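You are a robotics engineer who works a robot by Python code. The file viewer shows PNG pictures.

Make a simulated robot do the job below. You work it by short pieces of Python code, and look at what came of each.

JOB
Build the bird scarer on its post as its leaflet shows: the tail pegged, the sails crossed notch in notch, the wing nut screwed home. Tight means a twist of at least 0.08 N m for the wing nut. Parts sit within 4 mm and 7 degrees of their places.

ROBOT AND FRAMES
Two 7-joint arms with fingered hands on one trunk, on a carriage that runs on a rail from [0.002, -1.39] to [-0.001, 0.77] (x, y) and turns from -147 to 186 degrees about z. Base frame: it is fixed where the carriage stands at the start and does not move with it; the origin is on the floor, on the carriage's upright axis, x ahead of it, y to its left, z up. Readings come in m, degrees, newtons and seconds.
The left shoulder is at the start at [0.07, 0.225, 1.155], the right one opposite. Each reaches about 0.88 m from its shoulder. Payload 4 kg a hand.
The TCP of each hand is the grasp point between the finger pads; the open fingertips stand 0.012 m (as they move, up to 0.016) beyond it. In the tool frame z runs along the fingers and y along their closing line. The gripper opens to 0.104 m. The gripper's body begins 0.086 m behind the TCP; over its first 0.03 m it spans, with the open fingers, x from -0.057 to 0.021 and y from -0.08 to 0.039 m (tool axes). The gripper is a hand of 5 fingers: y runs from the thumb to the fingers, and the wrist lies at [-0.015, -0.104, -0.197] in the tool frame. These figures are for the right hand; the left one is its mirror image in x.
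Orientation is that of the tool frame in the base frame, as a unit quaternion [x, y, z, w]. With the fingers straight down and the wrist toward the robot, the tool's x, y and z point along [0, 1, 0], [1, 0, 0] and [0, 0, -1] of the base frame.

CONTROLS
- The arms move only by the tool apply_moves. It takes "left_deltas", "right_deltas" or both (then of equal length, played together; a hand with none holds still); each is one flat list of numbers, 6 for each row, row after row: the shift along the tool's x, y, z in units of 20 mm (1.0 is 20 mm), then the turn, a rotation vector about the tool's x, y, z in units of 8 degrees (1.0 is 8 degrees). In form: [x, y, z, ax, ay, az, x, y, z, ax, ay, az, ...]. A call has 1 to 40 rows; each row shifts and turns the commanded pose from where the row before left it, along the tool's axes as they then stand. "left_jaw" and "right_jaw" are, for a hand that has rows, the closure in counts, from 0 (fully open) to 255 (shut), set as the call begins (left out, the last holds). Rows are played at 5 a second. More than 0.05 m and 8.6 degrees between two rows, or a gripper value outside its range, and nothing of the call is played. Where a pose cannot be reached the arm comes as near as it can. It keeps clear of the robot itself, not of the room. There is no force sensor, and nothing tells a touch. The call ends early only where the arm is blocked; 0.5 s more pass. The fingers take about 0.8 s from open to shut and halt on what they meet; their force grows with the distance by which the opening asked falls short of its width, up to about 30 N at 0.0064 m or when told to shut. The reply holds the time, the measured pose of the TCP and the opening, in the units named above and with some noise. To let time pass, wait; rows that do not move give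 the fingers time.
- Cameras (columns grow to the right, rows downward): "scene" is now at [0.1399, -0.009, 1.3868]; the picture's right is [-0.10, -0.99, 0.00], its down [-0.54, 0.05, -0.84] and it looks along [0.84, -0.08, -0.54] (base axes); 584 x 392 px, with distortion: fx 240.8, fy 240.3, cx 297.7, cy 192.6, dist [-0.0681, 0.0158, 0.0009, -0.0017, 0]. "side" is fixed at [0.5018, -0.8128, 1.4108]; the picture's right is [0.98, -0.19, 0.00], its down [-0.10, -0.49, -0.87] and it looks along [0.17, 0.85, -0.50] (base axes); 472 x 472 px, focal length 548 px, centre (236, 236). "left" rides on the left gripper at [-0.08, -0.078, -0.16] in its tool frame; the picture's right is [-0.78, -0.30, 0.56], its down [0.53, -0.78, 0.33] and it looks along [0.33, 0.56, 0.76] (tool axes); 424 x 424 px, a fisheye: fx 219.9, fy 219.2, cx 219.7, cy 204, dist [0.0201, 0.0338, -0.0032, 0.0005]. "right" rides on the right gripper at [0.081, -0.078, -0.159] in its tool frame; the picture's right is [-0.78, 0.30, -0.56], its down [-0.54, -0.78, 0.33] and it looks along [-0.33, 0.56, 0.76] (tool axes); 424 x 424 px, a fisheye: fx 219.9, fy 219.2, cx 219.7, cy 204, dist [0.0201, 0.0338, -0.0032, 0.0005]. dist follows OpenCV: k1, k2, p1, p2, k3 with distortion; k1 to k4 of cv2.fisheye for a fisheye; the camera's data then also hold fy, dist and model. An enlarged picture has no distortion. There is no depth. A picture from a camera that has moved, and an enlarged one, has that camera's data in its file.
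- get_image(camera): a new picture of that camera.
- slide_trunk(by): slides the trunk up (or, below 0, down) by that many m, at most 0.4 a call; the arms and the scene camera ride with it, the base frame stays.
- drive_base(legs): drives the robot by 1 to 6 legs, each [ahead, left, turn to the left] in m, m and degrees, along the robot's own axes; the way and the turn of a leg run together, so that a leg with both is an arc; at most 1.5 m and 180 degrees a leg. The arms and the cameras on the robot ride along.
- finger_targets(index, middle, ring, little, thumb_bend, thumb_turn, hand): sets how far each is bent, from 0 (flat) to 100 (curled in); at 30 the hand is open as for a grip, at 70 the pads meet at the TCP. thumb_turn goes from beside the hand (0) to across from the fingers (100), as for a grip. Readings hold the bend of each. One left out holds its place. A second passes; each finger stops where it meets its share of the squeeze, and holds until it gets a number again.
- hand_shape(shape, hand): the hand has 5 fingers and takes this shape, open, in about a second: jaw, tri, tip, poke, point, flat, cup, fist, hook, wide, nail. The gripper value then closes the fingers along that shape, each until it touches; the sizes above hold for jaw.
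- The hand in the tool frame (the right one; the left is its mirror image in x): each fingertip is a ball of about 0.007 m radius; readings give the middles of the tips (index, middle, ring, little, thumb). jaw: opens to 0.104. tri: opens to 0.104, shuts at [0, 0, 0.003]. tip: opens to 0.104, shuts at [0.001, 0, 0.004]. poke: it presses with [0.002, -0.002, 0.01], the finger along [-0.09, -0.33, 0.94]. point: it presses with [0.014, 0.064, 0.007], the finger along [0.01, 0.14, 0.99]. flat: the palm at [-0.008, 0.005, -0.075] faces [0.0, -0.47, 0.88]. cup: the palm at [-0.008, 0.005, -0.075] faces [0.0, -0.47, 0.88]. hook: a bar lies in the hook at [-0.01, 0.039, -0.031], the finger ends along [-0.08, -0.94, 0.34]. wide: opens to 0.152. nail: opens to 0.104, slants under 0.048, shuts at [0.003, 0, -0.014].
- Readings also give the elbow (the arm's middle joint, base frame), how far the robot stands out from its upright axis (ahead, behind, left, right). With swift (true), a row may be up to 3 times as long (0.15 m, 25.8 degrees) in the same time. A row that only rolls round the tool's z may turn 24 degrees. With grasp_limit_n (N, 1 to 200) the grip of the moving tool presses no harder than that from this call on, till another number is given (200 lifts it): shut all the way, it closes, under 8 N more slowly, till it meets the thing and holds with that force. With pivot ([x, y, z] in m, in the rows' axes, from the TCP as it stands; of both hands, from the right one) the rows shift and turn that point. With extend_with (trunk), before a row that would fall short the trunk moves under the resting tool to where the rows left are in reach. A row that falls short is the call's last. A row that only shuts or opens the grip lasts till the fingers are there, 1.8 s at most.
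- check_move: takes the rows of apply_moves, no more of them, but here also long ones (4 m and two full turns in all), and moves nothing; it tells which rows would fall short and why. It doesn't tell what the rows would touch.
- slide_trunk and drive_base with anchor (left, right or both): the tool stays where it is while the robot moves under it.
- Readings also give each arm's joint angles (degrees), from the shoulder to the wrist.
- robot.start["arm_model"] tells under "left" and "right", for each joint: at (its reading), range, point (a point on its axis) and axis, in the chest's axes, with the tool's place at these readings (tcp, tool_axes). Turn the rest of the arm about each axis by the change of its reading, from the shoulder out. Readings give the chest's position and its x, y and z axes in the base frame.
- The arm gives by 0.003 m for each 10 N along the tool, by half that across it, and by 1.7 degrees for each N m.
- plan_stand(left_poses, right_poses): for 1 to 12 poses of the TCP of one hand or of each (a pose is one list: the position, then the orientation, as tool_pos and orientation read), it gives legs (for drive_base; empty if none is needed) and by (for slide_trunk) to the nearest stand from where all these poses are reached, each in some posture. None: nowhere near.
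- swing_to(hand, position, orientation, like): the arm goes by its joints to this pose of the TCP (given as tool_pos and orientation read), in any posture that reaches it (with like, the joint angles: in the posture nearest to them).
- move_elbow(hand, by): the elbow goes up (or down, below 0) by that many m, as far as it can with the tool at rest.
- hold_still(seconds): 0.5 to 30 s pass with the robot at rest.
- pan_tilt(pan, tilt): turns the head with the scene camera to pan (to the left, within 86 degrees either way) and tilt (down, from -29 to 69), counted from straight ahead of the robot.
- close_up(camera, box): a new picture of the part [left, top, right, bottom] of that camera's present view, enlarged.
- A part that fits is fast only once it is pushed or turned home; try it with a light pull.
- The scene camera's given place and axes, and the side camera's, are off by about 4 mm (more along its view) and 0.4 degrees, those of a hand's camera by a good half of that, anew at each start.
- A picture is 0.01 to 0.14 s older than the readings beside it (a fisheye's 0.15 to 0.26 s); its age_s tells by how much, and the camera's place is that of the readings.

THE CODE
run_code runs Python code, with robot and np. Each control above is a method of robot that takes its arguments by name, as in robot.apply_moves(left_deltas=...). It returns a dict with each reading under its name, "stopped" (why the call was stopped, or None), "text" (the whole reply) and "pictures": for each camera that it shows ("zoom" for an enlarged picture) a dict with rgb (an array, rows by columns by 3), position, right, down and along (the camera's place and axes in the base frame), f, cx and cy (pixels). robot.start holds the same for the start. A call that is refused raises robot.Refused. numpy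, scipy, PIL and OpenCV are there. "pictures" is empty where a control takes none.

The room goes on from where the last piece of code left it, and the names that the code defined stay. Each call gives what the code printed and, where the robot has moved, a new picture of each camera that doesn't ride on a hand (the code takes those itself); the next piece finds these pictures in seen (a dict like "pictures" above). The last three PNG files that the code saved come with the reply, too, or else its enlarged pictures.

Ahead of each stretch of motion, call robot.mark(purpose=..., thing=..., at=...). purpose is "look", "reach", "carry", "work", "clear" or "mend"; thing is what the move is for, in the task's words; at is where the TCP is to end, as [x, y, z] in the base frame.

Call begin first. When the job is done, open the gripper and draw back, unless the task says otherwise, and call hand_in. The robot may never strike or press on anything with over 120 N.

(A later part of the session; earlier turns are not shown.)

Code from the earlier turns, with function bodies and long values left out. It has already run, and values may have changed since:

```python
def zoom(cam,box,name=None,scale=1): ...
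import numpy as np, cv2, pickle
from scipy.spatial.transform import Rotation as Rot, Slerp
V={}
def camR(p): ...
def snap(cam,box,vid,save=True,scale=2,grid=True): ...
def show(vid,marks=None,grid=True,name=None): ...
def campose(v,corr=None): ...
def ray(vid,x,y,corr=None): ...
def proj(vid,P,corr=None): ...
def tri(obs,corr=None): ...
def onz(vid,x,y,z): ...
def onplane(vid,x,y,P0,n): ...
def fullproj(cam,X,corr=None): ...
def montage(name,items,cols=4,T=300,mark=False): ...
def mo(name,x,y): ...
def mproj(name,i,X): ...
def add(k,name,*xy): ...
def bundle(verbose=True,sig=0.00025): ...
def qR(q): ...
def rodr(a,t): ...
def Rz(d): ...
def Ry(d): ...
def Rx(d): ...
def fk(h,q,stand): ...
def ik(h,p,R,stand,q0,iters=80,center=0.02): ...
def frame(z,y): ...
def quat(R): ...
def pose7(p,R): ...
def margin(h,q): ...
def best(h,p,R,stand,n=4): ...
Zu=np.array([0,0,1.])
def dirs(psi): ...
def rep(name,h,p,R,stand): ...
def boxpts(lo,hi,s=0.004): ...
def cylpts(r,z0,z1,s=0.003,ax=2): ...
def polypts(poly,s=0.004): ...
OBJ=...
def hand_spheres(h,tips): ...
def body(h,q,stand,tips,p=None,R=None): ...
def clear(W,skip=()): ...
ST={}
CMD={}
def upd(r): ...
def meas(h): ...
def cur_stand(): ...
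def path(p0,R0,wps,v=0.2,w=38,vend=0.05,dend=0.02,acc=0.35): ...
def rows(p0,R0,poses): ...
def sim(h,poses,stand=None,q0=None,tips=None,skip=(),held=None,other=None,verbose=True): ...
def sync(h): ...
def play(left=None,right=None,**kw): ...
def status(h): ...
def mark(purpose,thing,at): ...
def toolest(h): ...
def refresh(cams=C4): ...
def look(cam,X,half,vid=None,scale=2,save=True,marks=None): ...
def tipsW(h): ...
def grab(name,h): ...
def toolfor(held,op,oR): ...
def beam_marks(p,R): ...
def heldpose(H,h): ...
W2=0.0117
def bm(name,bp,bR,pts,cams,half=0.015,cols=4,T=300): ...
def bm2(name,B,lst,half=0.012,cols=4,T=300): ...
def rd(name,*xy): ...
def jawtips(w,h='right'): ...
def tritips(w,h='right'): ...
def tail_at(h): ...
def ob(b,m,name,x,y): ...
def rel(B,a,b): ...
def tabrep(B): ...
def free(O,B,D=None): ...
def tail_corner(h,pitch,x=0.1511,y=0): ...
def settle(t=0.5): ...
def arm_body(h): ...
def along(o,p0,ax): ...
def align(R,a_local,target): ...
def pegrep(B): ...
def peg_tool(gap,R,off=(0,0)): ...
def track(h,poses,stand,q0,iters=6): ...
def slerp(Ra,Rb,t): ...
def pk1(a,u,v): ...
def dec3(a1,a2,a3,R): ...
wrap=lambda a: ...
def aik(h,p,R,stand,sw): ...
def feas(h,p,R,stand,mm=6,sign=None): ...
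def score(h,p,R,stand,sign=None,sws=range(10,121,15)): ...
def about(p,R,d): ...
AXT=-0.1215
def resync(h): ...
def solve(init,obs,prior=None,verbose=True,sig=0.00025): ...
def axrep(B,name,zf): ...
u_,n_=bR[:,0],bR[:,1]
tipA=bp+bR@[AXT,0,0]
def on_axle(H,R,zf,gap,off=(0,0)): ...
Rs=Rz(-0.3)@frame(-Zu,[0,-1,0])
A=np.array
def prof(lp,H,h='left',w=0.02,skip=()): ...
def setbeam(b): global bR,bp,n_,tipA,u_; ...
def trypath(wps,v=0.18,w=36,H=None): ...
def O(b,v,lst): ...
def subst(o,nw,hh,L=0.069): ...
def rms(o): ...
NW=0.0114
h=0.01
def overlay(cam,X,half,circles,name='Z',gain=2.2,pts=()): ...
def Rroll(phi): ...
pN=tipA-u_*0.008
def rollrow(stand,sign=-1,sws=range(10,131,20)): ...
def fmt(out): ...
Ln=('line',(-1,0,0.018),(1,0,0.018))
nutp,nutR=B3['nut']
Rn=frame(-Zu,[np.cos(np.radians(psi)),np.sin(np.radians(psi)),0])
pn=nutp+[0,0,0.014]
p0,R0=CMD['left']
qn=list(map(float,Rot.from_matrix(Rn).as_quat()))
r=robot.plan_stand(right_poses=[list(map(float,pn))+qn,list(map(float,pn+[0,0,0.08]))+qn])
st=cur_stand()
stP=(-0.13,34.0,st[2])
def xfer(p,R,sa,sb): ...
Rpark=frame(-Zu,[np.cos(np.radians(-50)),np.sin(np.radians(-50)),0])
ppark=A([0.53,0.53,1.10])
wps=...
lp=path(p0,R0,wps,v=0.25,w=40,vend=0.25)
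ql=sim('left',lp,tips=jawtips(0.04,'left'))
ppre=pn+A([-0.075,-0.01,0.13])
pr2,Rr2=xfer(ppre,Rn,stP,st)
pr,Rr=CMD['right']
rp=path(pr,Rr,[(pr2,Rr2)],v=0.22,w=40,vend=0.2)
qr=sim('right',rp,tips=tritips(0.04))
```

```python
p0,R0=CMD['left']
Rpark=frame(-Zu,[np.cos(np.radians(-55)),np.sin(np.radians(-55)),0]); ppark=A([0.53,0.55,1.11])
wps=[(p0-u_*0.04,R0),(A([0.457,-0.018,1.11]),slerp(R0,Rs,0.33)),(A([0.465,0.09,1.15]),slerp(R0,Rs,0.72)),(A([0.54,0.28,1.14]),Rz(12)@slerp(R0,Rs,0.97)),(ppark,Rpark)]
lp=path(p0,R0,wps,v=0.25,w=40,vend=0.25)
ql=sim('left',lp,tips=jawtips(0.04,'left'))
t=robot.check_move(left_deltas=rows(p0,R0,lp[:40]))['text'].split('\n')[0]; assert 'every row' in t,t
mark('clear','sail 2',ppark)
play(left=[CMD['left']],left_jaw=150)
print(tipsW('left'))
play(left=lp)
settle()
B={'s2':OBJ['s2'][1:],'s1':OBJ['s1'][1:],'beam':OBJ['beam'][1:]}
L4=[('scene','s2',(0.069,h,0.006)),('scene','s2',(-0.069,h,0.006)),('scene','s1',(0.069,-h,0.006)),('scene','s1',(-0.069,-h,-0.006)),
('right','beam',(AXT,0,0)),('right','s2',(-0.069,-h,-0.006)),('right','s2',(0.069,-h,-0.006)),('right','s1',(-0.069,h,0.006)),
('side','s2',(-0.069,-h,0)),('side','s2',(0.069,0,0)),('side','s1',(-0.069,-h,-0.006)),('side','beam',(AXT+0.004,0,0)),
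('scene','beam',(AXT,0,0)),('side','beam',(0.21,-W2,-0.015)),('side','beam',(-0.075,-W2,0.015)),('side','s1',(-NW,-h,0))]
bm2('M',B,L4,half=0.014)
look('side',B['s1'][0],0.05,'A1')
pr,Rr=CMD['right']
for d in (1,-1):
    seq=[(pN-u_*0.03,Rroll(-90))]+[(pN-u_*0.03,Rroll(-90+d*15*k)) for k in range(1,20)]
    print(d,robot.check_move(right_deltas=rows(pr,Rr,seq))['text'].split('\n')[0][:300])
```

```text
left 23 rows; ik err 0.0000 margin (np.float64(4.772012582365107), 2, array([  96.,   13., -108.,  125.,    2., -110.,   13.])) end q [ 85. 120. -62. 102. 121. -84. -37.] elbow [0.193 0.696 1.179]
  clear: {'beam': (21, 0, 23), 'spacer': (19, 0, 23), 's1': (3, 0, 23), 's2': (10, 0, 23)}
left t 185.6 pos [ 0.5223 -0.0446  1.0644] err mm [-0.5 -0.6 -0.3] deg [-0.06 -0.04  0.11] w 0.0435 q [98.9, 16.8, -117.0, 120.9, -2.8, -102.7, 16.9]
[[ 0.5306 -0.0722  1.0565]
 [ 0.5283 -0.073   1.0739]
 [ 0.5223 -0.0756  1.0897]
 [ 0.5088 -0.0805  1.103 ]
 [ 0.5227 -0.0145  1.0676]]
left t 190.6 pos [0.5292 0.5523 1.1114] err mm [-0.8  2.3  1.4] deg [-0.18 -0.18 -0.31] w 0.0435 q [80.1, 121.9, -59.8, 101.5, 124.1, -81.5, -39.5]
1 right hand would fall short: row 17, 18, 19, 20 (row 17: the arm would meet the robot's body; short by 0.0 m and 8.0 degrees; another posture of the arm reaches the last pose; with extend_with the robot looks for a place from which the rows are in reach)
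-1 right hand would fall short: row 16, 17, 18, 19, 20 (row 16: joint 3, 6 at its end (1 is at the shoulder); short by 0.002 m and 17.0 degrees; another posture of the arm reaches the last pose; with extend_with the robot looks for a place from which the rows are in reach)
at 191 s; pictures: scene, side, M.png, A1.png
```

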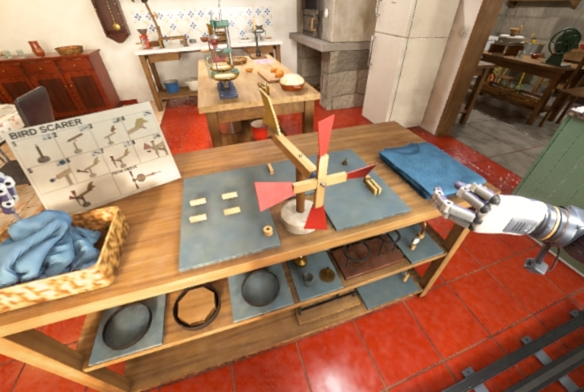

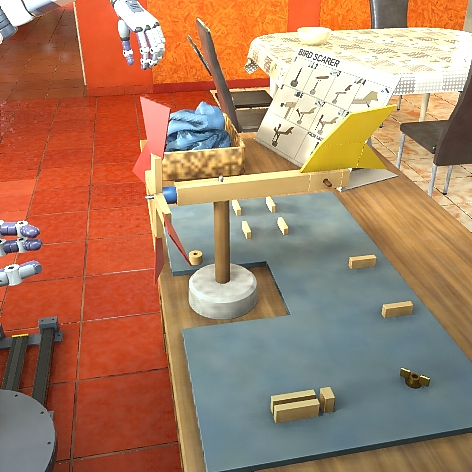

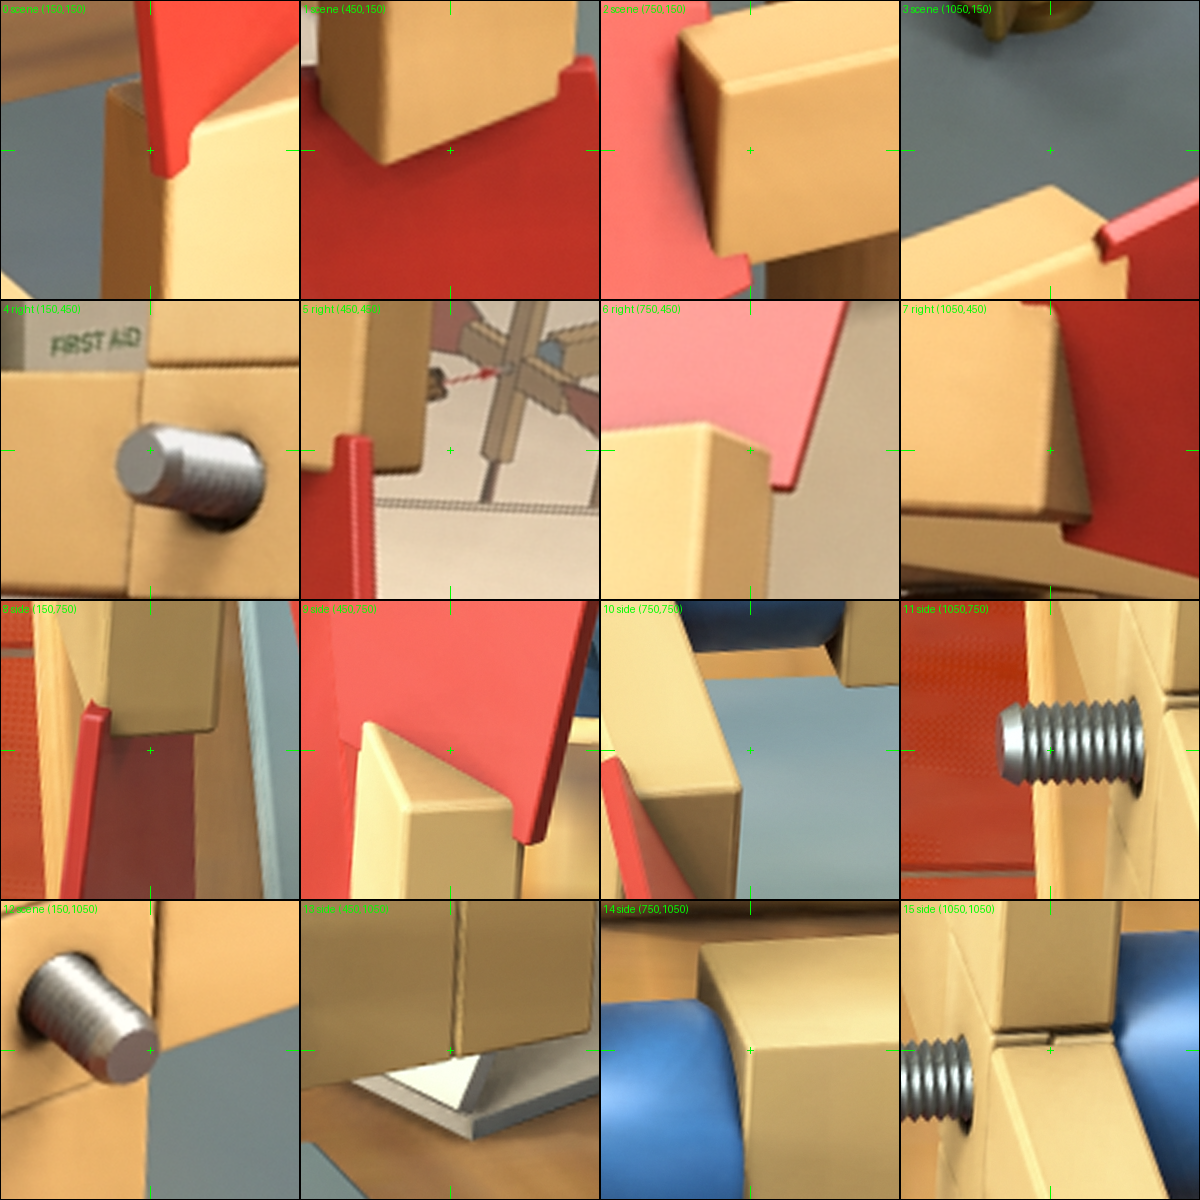

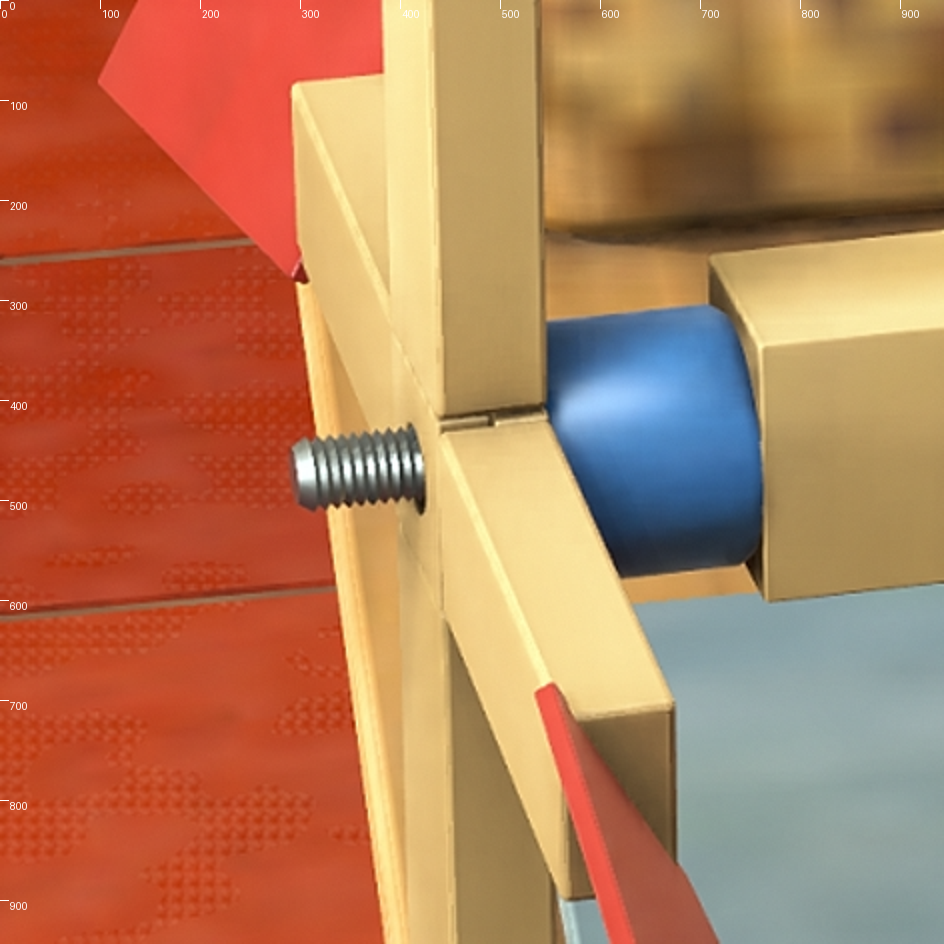

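```python
o=rd('M',(384,163),(722,88),(1052,184),(143,467),(421,469),(771,456),(1043,514),(740,790),(133,1058),(456,1058),(750,1046))
o+=[ob('s2',(0.069,h,-0.006),'M',108,88),ob('s2',(-0.069,-h,-0.006),'M',215,730),ob('s2',(0.069,h,0.006),'M',366,721),ob('s2',(0.069,-h,0.006),'M',407,805),ob('s2',(0.069,-h,0.006),'M',709,424),
ob('s1',(0.069,h,0.006),'M',716,255),ob('s1',(-NW,-h,0.006),'M',995,1049),ob('s1',(-NW,-h,-0.006),'M',1115,1042),ob('s2',(NW,-h,0.006),'M',995,1029),ob('s2',(NW,-h,-0.006),'M',1114,1024),ob('beam',(-0.075,W2,0.015),'M',700,947),ob('beam',(AXT,0,0),'M',1003,745)]
o+=O('s1','A1',[((0.069,-h,0.006),294,85),((-0.069,h,0.006),566,899)])
B2=solve(B,o,prior={'beam':(0.0005,0.8),'s2':(0.002,5),'s1':(0.002,5)})
axrep(B2,'s2',0.006); axrep(B2,'s1',0.006)
p,R=rel(B2,'s2','s1'); print(p*1000,np.degrees(np.arctan2(R[1,0],R[0,0])))
OBJ['s1']=('sail',)+B2['s1']; OBJ['s2']=('sail',)+B2['s2']; setbeam(B2['beam'])
st=cur_stand(); pr2,Rr2=xfer(ppre,Rn,stP,st)
qb=[a for a in aik('right',pr2,Rr2,st,50) if a[1][5]>0 and a[0]>0][0][1]; qa=np.array(ST['right_joint angles']); print(qa,qb)
for t in np.linspace(0,1,9):
    q=qa+(qb-qa)*t; x,Rc,pts,_=fk('right',q,st); print(x.round(3),Rc[:,2].round(2),{k:round(v[0]*1000) for k,v in clear(body('right',q,st,tritips(0.05))).items() if v[0]<0.15})
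print(ST['right_fingertips'])
```

```text
res mm [0.58 0.81 0.72 0.25 0.27 0.76 0.46 0.23 0.27 0.03 0.32 0.22 0.68 0.22 0.41 0.59 0.19 0.58 0.25 0.42 0.27 0.2  0.28 0.31 0.36]
 cams {'right': [1.0, 1.5, 1.2], 'scene': [0.2, -0.8, -0.2], 'side': [-0.0, 0.0, -0.0]}
  s2 [ 0.5262 -0.0433  1.0386] ypr [-41.82 -85.71  49.8 ] d [ 0.2  1.  -0.2] [ 1.  -0.7 -3.4] sd [0.21 0.35 0.18] [0.62 0.1  0.11]
  s1 [ 0.5268 -0.0436  1.0391] ypr [ 96.92  -4.52 -90.91] d [ 0.6 -1.1 -1. ] [-2.4  1.3 -4.3] sd [0.35 0.22 0.18] [0.6  0.12 0.11]
  beam [ 0.6283 -0.0304  1.0351] ypr [ 7.23  2.2  -0.22] d [-0.1  0.2 -0.1] [-0.1  0.  -0.4] sd [0.18 0.29 0.2 ] [0.58 0.07 0.11]
face centre - tip (u,n,z) [12.48 -0.01 -0.4 ] tilt n,z [-0.8  0.6]
face centre - tip (u,n,z) [13.09 -0.24 -0.3 ] tilt n,z [ 0.4 -3.1]
[0.3143 0.4774 0.6375] -88.70213669538234
[ 38.8  69.8 -38.8 107.1 -20.   45.2   8.2] [  34.6924   64.6602   -2.3473   73.9659 -106.5944   81.2184  155.662 ]
[ 0.37  -0.251  1.081] [0.99 0.12 0.01] {}
[ 0.367 -0.285  1.065] [ 0.98  0.07 -0.18] {}
[ 0.359 -0.326  1.048] [ 0.93 -0.01 -0.38] {}
[ 0.345 -0.373  1.031] [ 0.82 -0.11 -0.56] {}
[ 0.323 -0.422  1.015] [ 0.66 -0.19 -0.72] {}
[ 0.294 -0.47   1.003] [ 0.47 -0.24 -0.85] {}
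[ 0.259 -0.515  0.992] [ 0.27 -0.22 -0.94] {}
[ 0.22  -0.554  0.983] [ 0.1  -0.14 -0.99] {}
[ 0.178 -0.588  0.975] [-0.  0. -1.] {}
[[0.0075, 0.032, 0.0039], [-0.0088, 0.031, 0.0042], [-0.0253, -0.0074, -0.0564], [-0.0363, -0.0078, -0.0616], [0.0006, -0.0325, 0.0022]]
at 191 s; pictures: none, as the robot has not moved
```

```python
mark('reach','wing nut',pn)
r=upd(robot.swing_to(hand='right',position=list(map(float,pr2)),orientation=list(map(float,Rot.from_matrix(Rr2).as_quat())),like=list(map(float,qb))))
CMD['right']=(pr2,Rr2); print(r['stopped']); status('right')
d=stP[0]-st[0]; th=np.radians(st[1])
r=upd(robot.drive_base(legs=[[float(d*np.sin(th)),float(d*np.cos(th)),0.0],[0.0,0.0,float(stP[1]-st[1])]])); print(r['stopped'],cur_stand())
for hh in('left','right'): resync(hh)
settle()
mk=[nutp+nutR@np.array(m) for m in [(0,0,0.012),(0.021,0,0.018),(-0.021,0,0.018)]]
look('right',nutp,0.05,'A4',marks=mk)
```

```text
None
right t 194.6 pos [ 0.1784 -0.5885  0.9754] err mm [ 0.8 -0.4  0.9] deg [ 0.07 -0.09 -0.03] w 0.0495 q [35.2, 64.4, -2.1, 73.6, -106.9, 81.7, 155.5]
None (-0.1291, np.float64(33.89505196790616), 1.1536)
left [-0.0888  0.5007  1.1115] [-0.0888  0.5004  1.1113] [-0.0895  0.5001  1.1107]
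right [ 0.7847 -0.3107  0.9744] [ 0.7844 -0.3115  0.9748] [ 0.7845 -0.3108  0.9752]
at 200 s; pictures: scene, side, A4.png
```

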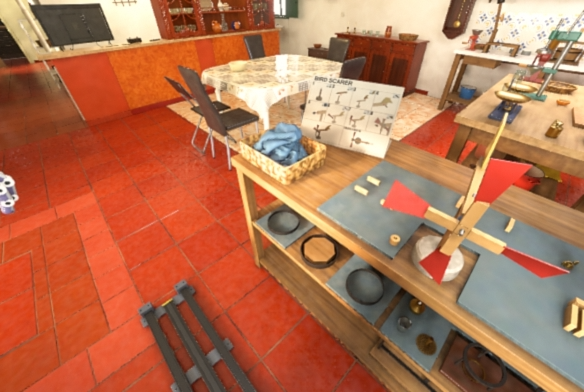

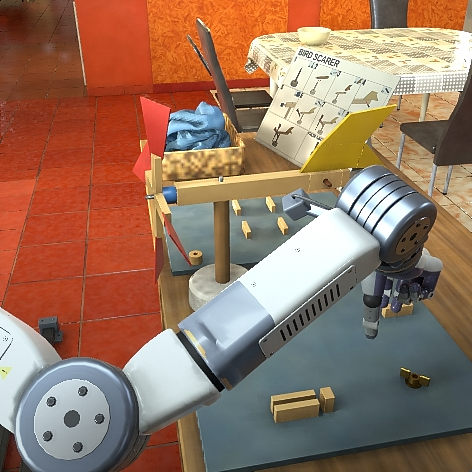

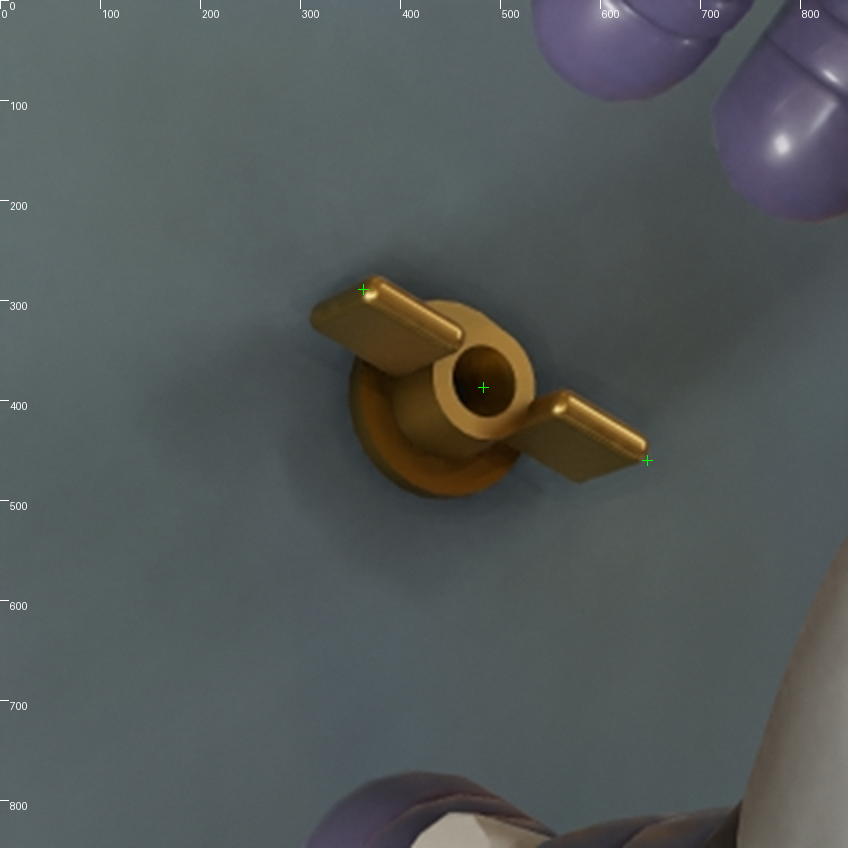

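```python
pgN=nutp+[0,0,0.0134]-Rn@[0,0.0013,0]
p0,R0=CMD['right']
rp=path(p0,R0,[(pgN+[-0.01,-0.002,0.055],Rn),(pgN+[0,0,0.02],Rn),(pgN+[0,0,0.007],Rn)],v=0.16,vend=0.05)
sim('right',rp,tips=tritips(0.032))
t=robot.check_move(right_deltas=rows(p0,R0,rp))['text'].split('\n')[0]; assert 'every row' in t,t
play(right=rp,right_jaw=176,grasp_limit_n=10)
settle()
print(ST['right_fingertips'],tipsW('right'))
mk=[nutp+nutR@np.array(m) for m in [(0,0,0.012),(0.021,0,0.018),(-0.021,0,0.018)]]+list(tipsW('right')[[0,1,4]])
look('right',nutp+[0,0,0.012],0.04,'A4',marks=mk); look('side',nutp+[0,0,0.012],0.04,'A1',marks=mk)
```

```text
right 8 rows; ik err 0.0000 margin (np.float64(17.899556745470818), 0, array([  38.,   63.,   -4.,   71., -108.,   81.,  154.])) end q [  50.   52.  -16.   42. -110.   68.  135.] elbow [ 0.477 -0.4    1.031]
  clear: {'nut': (10, 7, 30), 'room': (11, 7, 23)}
right t 202.1 pos [ 0.8593 -0.3006  0.8496] err mm [ 0.9  0.4 -2.1] deg [ 0.11 -0.04 -0.21] w 0.0329 q [49.6, 51.0, -12.5, 41.0, -113.0, 68.9, 134.6]
[[0.0085, 0.0239, 0.004], [-0.0094, 0.0228, 0.0042], [-0.0257, -0.0067, -0.0553], [-0.037, -0.0079, -0.0621], [0.0003, -0.024, 0.0024]] [[ 0.869  -0.2779  0.8477]
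 [ 0.8811 -0.2912  0.8475]
 [ 0.8722 -0.3237  0.907 ]
 [ 0.8794 -0.3324  0.9138]
 [ 0.8415 -0.318   0.8493]]
at 203 s; pictures: scene, side, A4.png, A1.png
```

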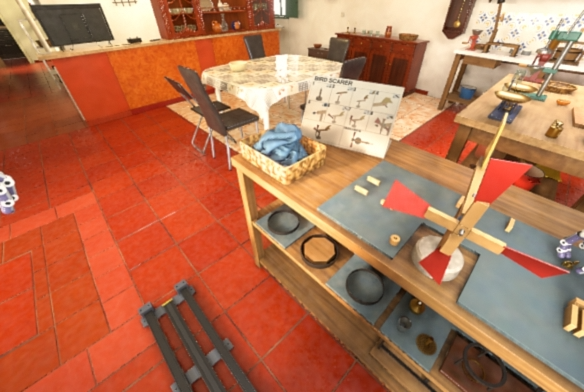

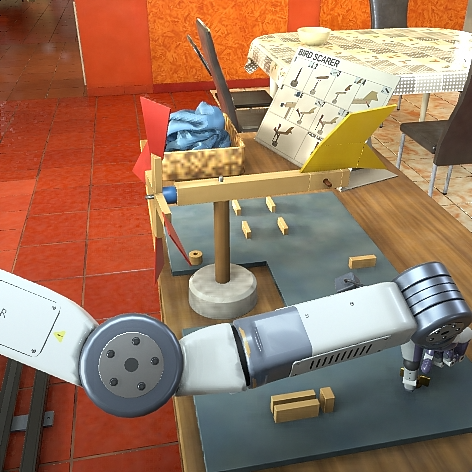

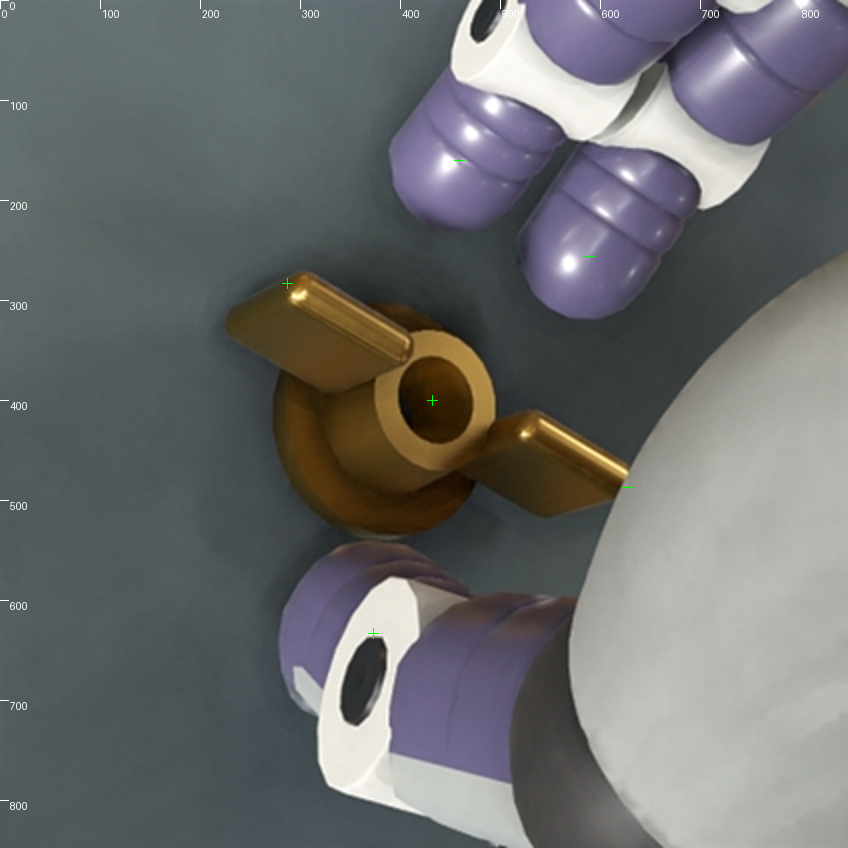

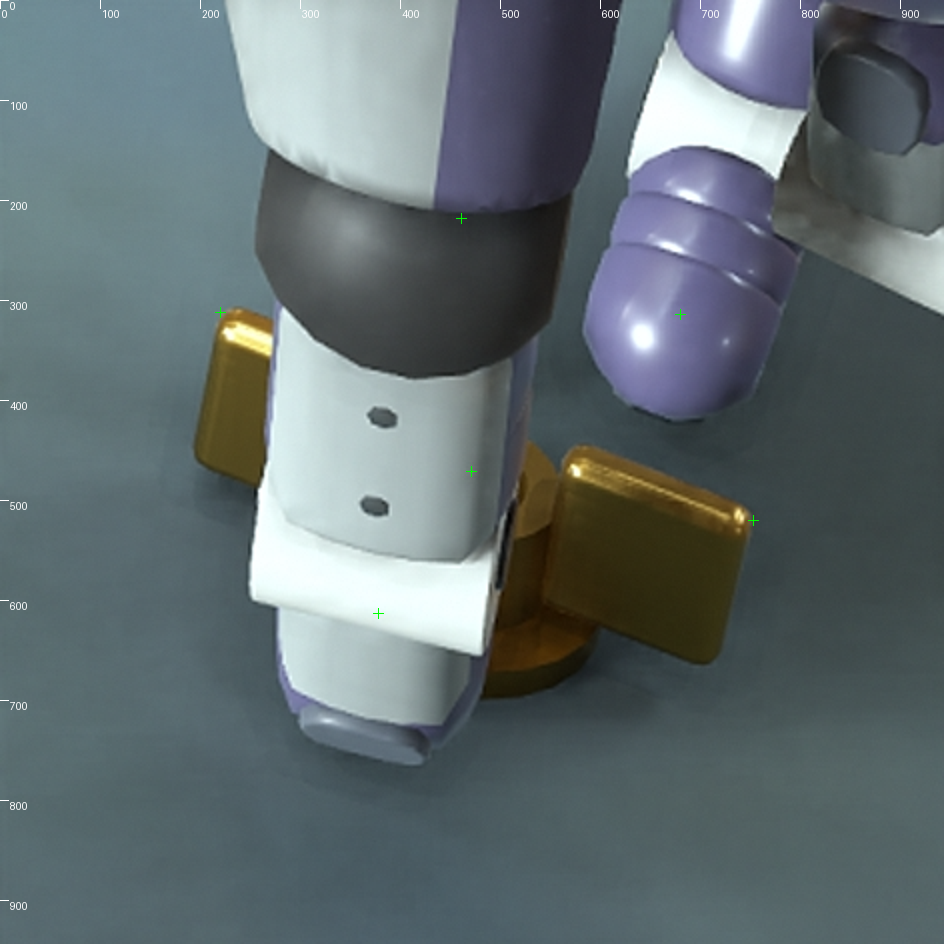

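```python
p0,R0=CMD['right']
play(right=[(p0-Zu*0.003,R0),(p0-Zu*0.0053,R0)])
play(right=[CMD['right']],right_jaw=255,grasp_limit_n=10)
print(ST['right_fingertips'])
HN=grab('nut','right'); print(HN)
p0,R0=CMD['right']
mark('carry','wing nut',tipA-u_*0.012)
play(right=path(p0,R0,[(p0+[0,0,0.015],R0),(p0+[-0.01,-0.004,0.05],R0)],v=0.12,vend=0.12))
settle()
print(ST['right_fingertips'])
np_,nR=heldpose(HN,'right')
mk=[np_+nR@np.array(m) for m in [(0,0,0.012),(0.021,0,0.018),(-0.021,0,0.018)]]
look('right',np_+[0,0,0.01],0.035,'A4',marks=mk); look('side',np_+[0,0,0.01],0.04,'A1',marks=mk)
```

```text
right t 204.0 pos [ 0.8587 -0.3002  0.8462] err mm [ 0.3  0.8 -0.2] deg [ 0.11 -0.04 -0.21] w 0.0329 q [49.0, 50.9, -12.5, 41.2, -112.9, 68.4, 134.6]
right t 205.6 pos [ 0.8586 -0.3004  0.8465] err mm [0.2 0.6 0.1] deg [ 0.11 -0.04 -0.21] w 0.0079 q [49.0, 50.9, -12.4, 41.2, -112.9, 68.4, 134.6]
[[0.009, 0.0068, 0.0044], [-0.0097, 0.009, 0.0043], [-0.0257, -0.0067, -0.0553], [-0.037, -0.0079, -0.0621], [-0.0004, -0.0161, 0.0027]]
('nut', array([0.    , 0.0013, 0.0151]), array([[-1.    ,  0.    , -0.    ],
       [ 0.    ,  1.    ,  0.0001],
       [ 0.    ,  0.0001, -1.    ]]))
right t 206.9 pos [ 0.8474 -0.3043  0.8965] err mm [-1.   0.7  0.1] deg [ 0.11 -0.04 -0.21] w 0.0069 q [48.2, 54.9, -12.2, 49.7, -112.0, 73.4, 140.8]
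[[0.0083, 0.0062, 0.004], [-0.009, 0.0072, 0.0027], [-0.0251, -0.0042, -0.0664], [-0.0373, -0.006, -0.0715], [0.0004, -0.0129, 0.0032]]
at 207 s; pictures: scene, side, A4.png, A1.png
```

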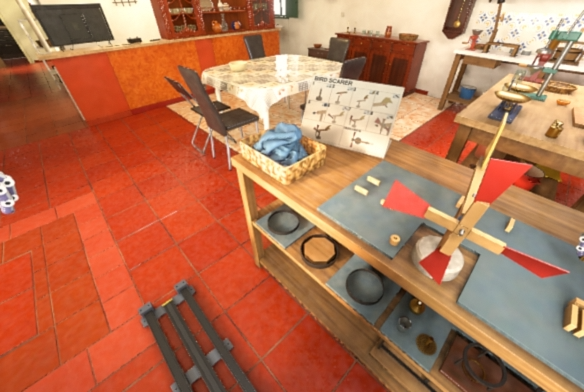

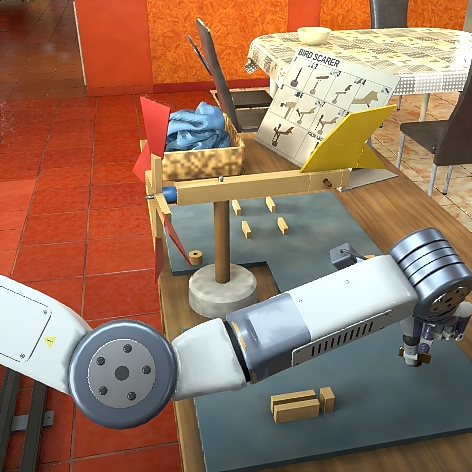

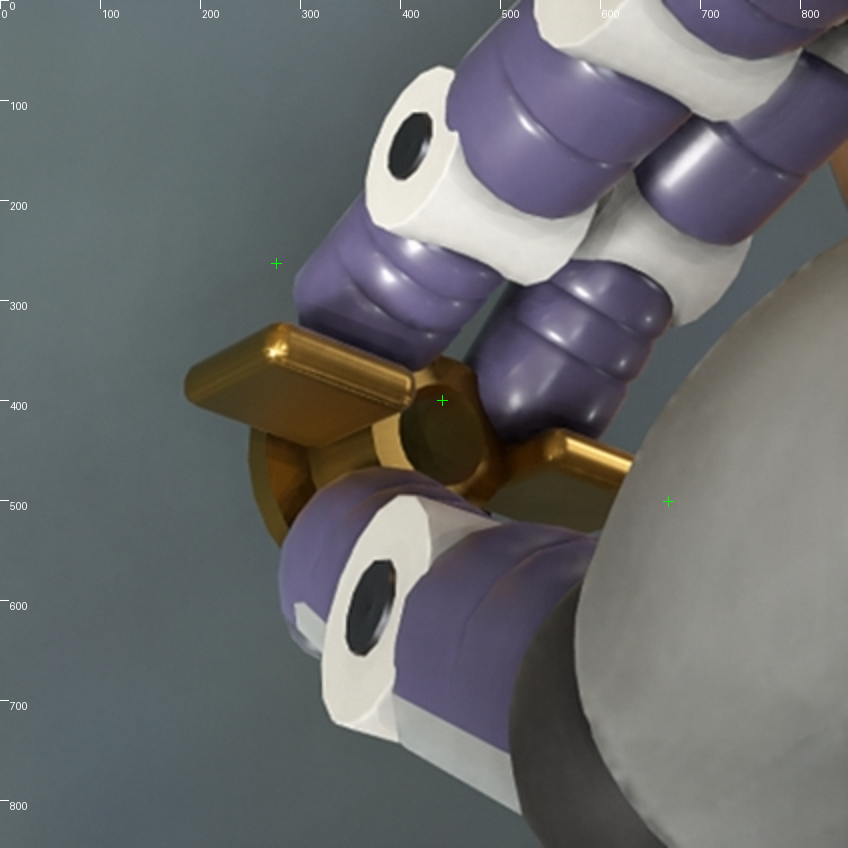

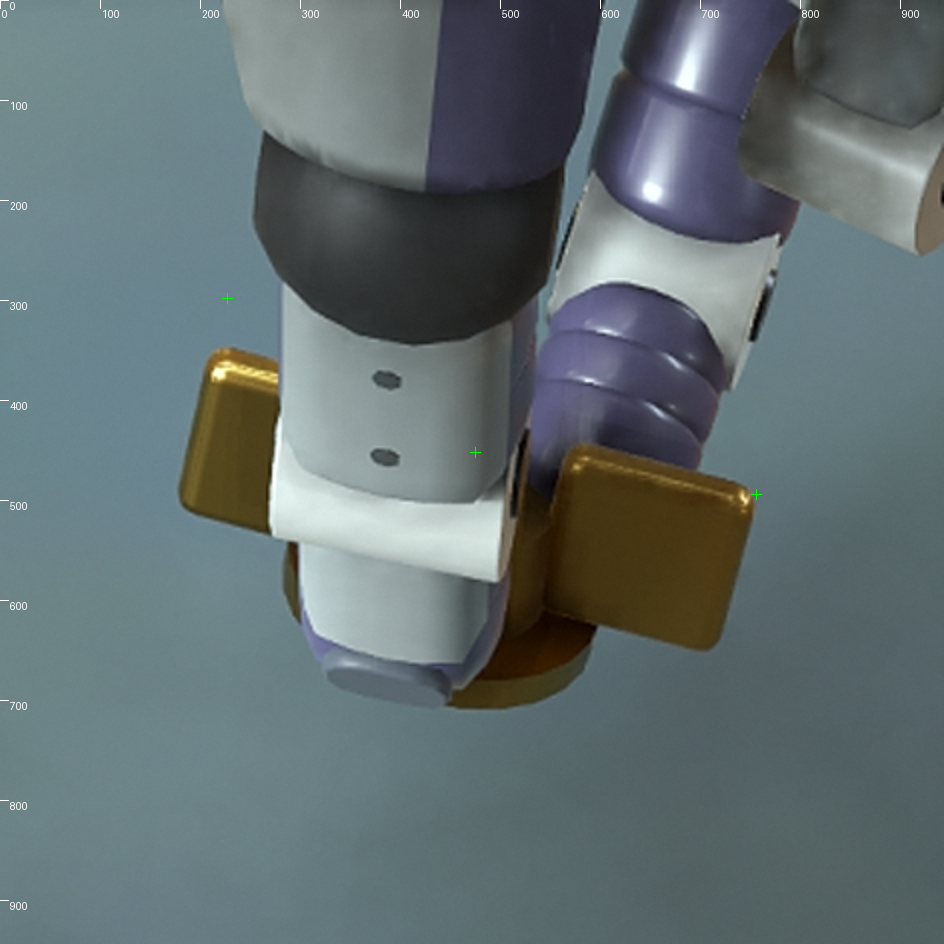

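```python
C0=('circ',0,0.012); C3=('circ',0.003,0.012); CH=('circ',0.012,0.0044)
o=O('nut','A4',[((0,0,0.012),441,433),(Ln,290,339),(Ln,395,383),(Ln,565,443),(Ln,628,465),(C0,249,460),(C0,262,510),(C3,267,460),(('line',(-0.0205,0,0),(-0.0205,0,1)),235,360),(('line',(-1,-0.0015,0.0033),(1,-0.0015,0.0033)),250,420)])
o+=O('nut','A1',[(Ln,232,359),(Ln,275,369),(Ln,588,457),(Ln,733,494),(C0,490,709),(C0,570,688),(C0,284,580),(C3,500,680),(('line',(0.021,0,0),(0.021,0,1)),738,570),(('line',(-0.021,0,0),(-0.021,0,1)),193,430)])
B3=solve({'nut':(np_,nR)},o,prior={'nut':(0.005,15)})
OBJ['nut']=('nut',)+B3['nut']; HN=grab('nut','right'); print(HN)
tp=(tipsW('right')-B3['nut'][0])@B3['nut'][1]; print((tp*1000).round(1))
```

```text
res mm [0.28 0.24 0.16 0.04 0.14 0.03 0.03 0.1  0.18 0.23 0.02 0.11 0.05 0.15 0.1  0.14 0.08 0.14 0.25 0.09]
 cams {'right': [-0.9, 0.1, -0.5], 'side': [0.0, -0.0, 0.0]}
  nut [ 0.847  -0.3066  0.8799] ypr [-32.8    2.46  -3.6 ] d [ 0.1 -3.4 -1.4] [-3.8  2.1 11.5] sd [0.26 0.95 0.85] [1.16 0.86 0.68]
('nut', array([-0.0001, -0.0021,  0.0165]), array([[-0.9794,  0.1999, -0.0296],
       [ 0.1975,  0.9778,  0.07  ],
       [ 0.043 ,  0.0627, -0.9971]]))
[[ -7.1   9.   12.8]
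 [  9.9   6.5  14.6]
 [ 20.5 -12.2  83.2]
 [ 31.9 -16.7  88.5]
 [ -3.2 -11.3  12.5]]
at 207 s; pictures: none, as the robot has not moved
```

```python
im0=np.array(V['A4']['rgb']).copy(); im1=np.array(V['A1']['rgb']).copy()
settle(1.5)
print(ST['right_fingertips'],ST['right_opening'] if 'right_opening' in ST else [ (k,ST[k]) for k in ST if 'right' in k and 'open' in k])
print([k for k in ST])
look('right',np_+[0,0,0.01],0.035,'A4',marks=mk); look('side',np_+[0,0,0.01],0.04,'A1',marks=mk)
```

```text
[[0.0091, 0.006, 0.0032], [-0.0082, 0.007, 0.0032], [-0.0251, -0.0042, -0.0664], [-0.0373, -0.006, -0.0715], [0.0014, -0.0142, 0.003]] []
['stopped', 't', 'left_tool_pos', 'left_orientation', 'left_gripper_width', 'left_shape', 'left_bend', 'left_fingertips', 'left_joint angles', 'left_elbow', 'right_tool_pos', 'right_orientation', 'right_gripper_width', 'right_shape', 'right_bend', 'right_fingertips', 'right_joint angles', 'right_elbow', 'trunk travel left (down, up)', 'robot x, y, heading', 'stands out', 'chest position', 'chest axes', 'head pan, tilt', 'arm_model', "right joints allow a turn about the tool's z of", "left joints allow a turn about the tool's z of"]
at 209 s; pictures: scene, side, A4.png, A1.png
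```

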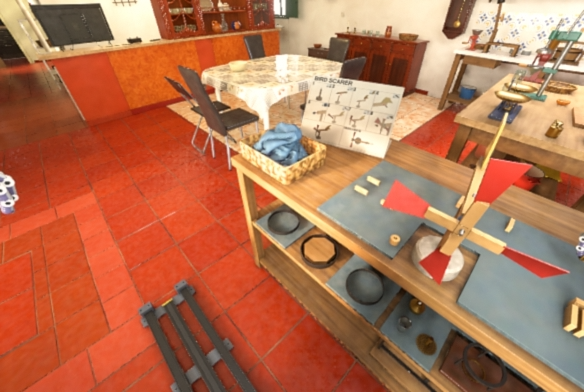

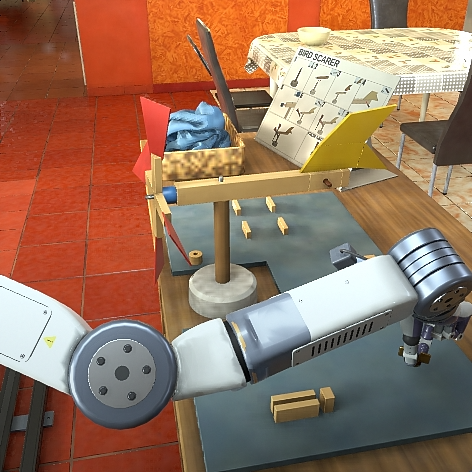

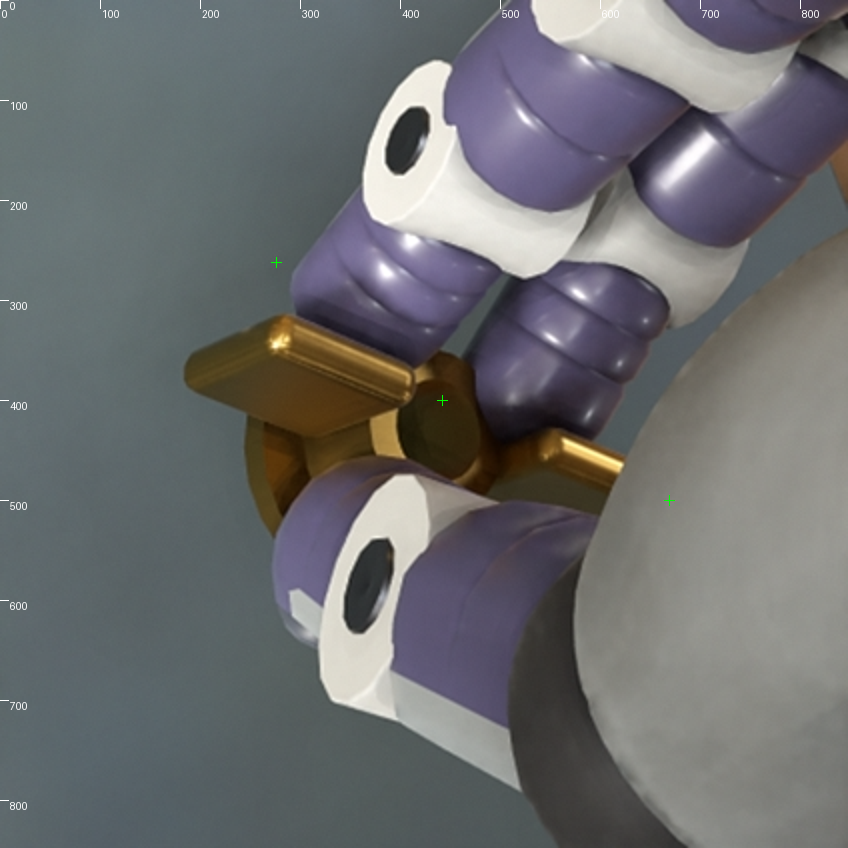

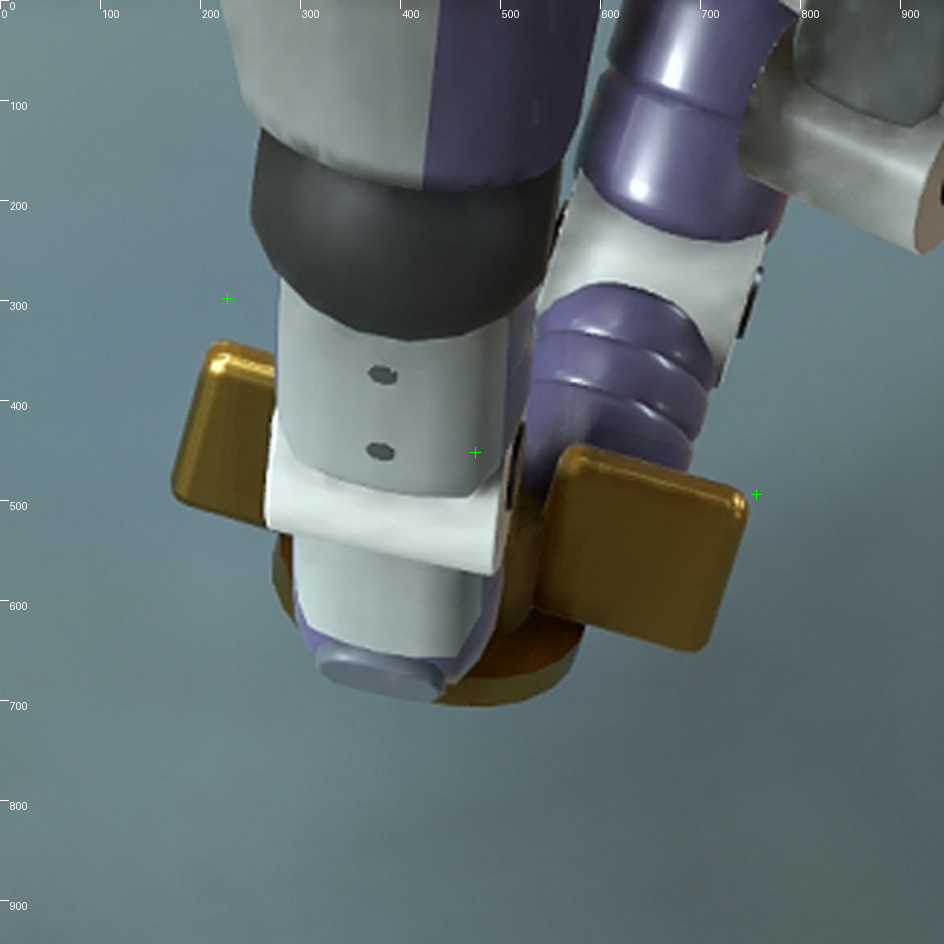

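```python
settle(2.0)
print(ST['right_fingertips'],ST['right_gripper_width'],ST['right_bend'])
look('right',np_+[0,0,0.01],0.035,'A4',marks=mk); look('side',np_+[0,0,0.01],0.04,'A1',marks=mk)
```

```text
[[0.0091, 0.006, 0.0032], [-0.0082, 0.007, 0.0032], [-0.0251, -0.0042, -0.0664], [-0.0373, -0.006, -0.0715], [0.0014, -0.0142, 0.003]] 0.0052 [70.0, 70.0, 100.0, 100.0, 65.0, 100.0]
at 211 s; pictures: scene, side, A4.png, A1.png
```

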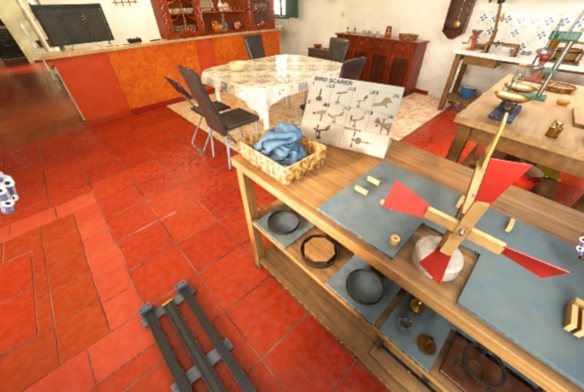

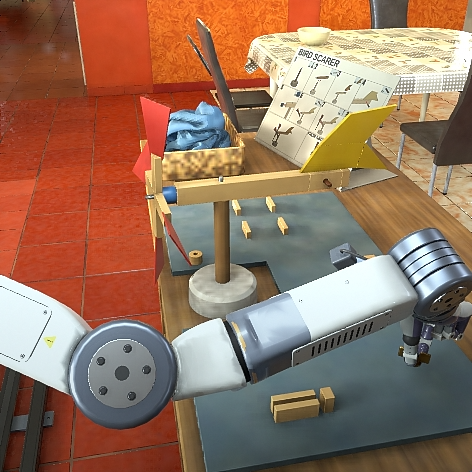

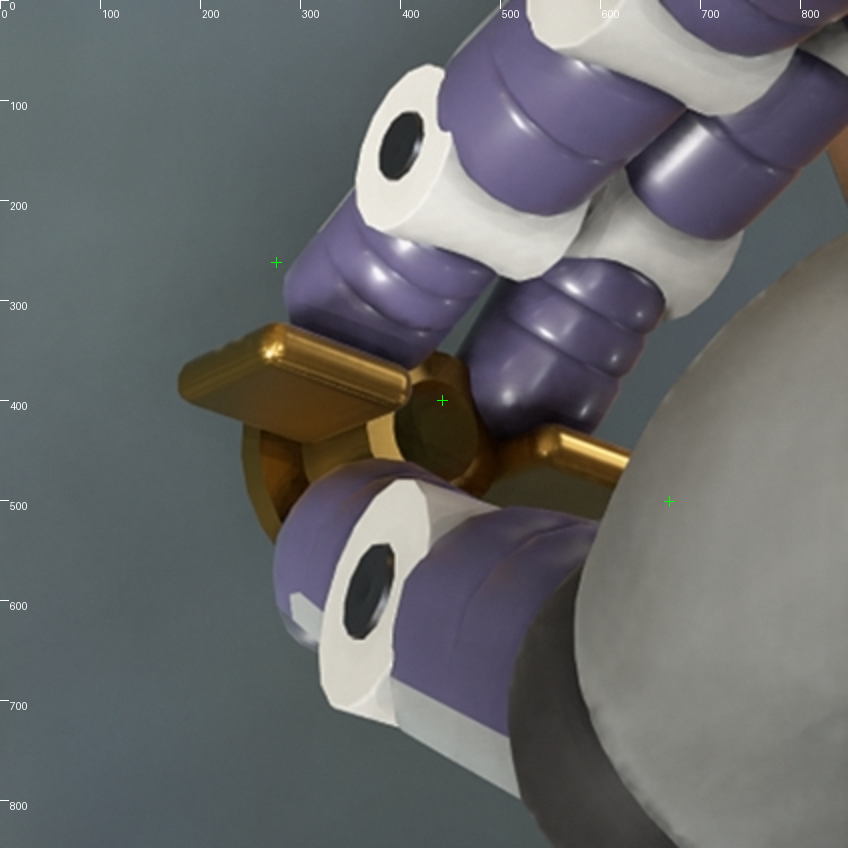

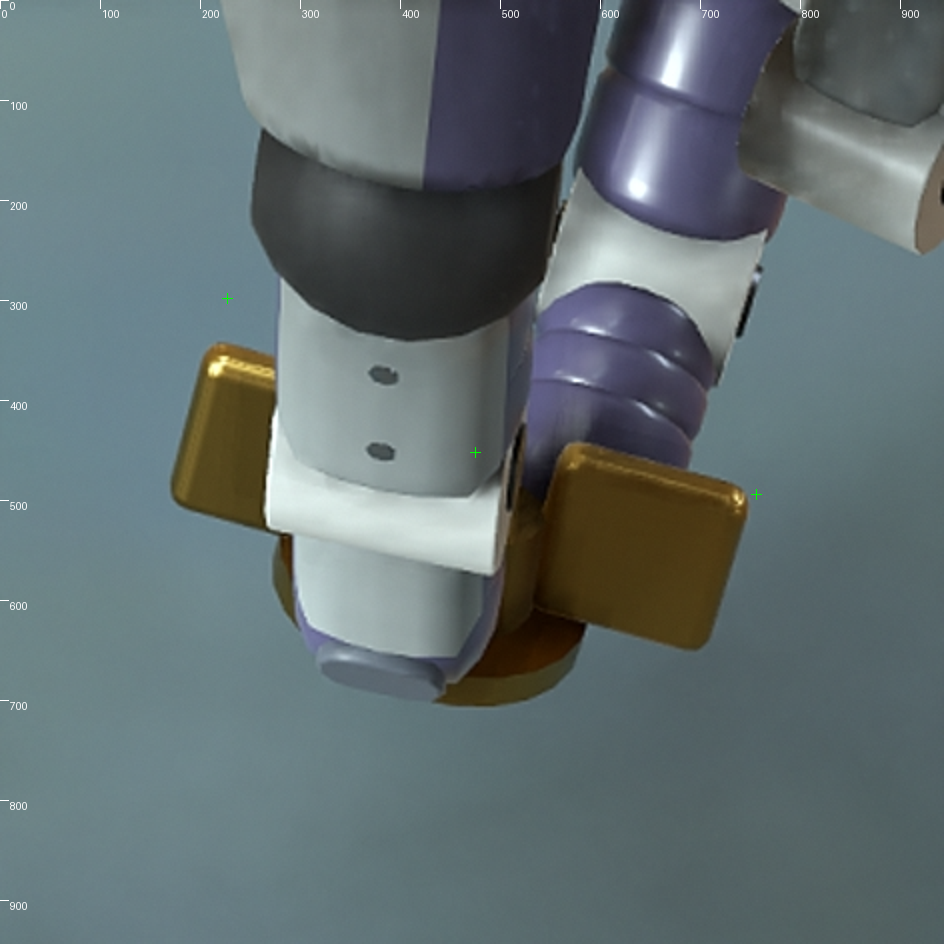

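```python
stS=(0.1972,-30.3,1.158)
p0,R0=CMD['right']
rp=path(p0,R0,[(A([0.79,-0.305,0.985]),R0)],v=0.16,vend=0.16)
play(right=rp)
st=cur_stand(); d=stS[0]-st[0]; th=np.radians(stS[1])
r=upd(robot.drive_base(legs=[[0.0,0.0,float(stS[1]-st[1])],[float(d*np.sin(th)),float(d*np.cos(th)),0.0]])); print(r['stopped'],cur_stand())
for hh in('left','right'): resync(hh)
settle()
print(ST['right_fingertips'],ST['right_gripper_width'],ST['right_bend'],ST['right_joint angles'])
np_,nR=heldpose(HN,'right')
mk=[np_+nR@np.array(m) for m in [(0,0,0.012),(0.021,0,0.018),(-0.021,0,0.018)]]
look('right',np_+[0,0,0.01],0.035,'A4',marks=mk)
```

```text
right t 212.5 pos [ 0.789  -0.3052  0.9851] err mm [-1.  -0.2  0.1] deg [-0.04 -0.11 -0.21] w 0.0045 q [39.6, 63.9, -5.0, 72.4, -107.7, 82.7, 155.7]
None (0.1982, np.float64(-29.933919302065586), 1.1533)
left [0.526  0.556  1.1114] [0.5255 0.5554 1.1121] [0.5241 0.556  1.1116]
right [ 0.1899 -0.5876  0.9854] [ 0.1901 -0.5873  0.985 ] [ 0.1909 -0.5873  0.9856]
[[0.0091, 0.006, 0.0032], [-0.0082, 0.007, 0.0032], [-0.0251, -0.0042, -0.0664], [-0.0373, -0.006, -0.0715], [0.0003, -0.0135, 0.0016]] 0.0056 [70.0, 70.0, 100.0, 100.0, 65.0, 100.0] [39.6, 63.9, -5.0, 72.4, -107.6, 82.8, 155.7]
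at 219 s; pictures: scene, side, A4.png
```

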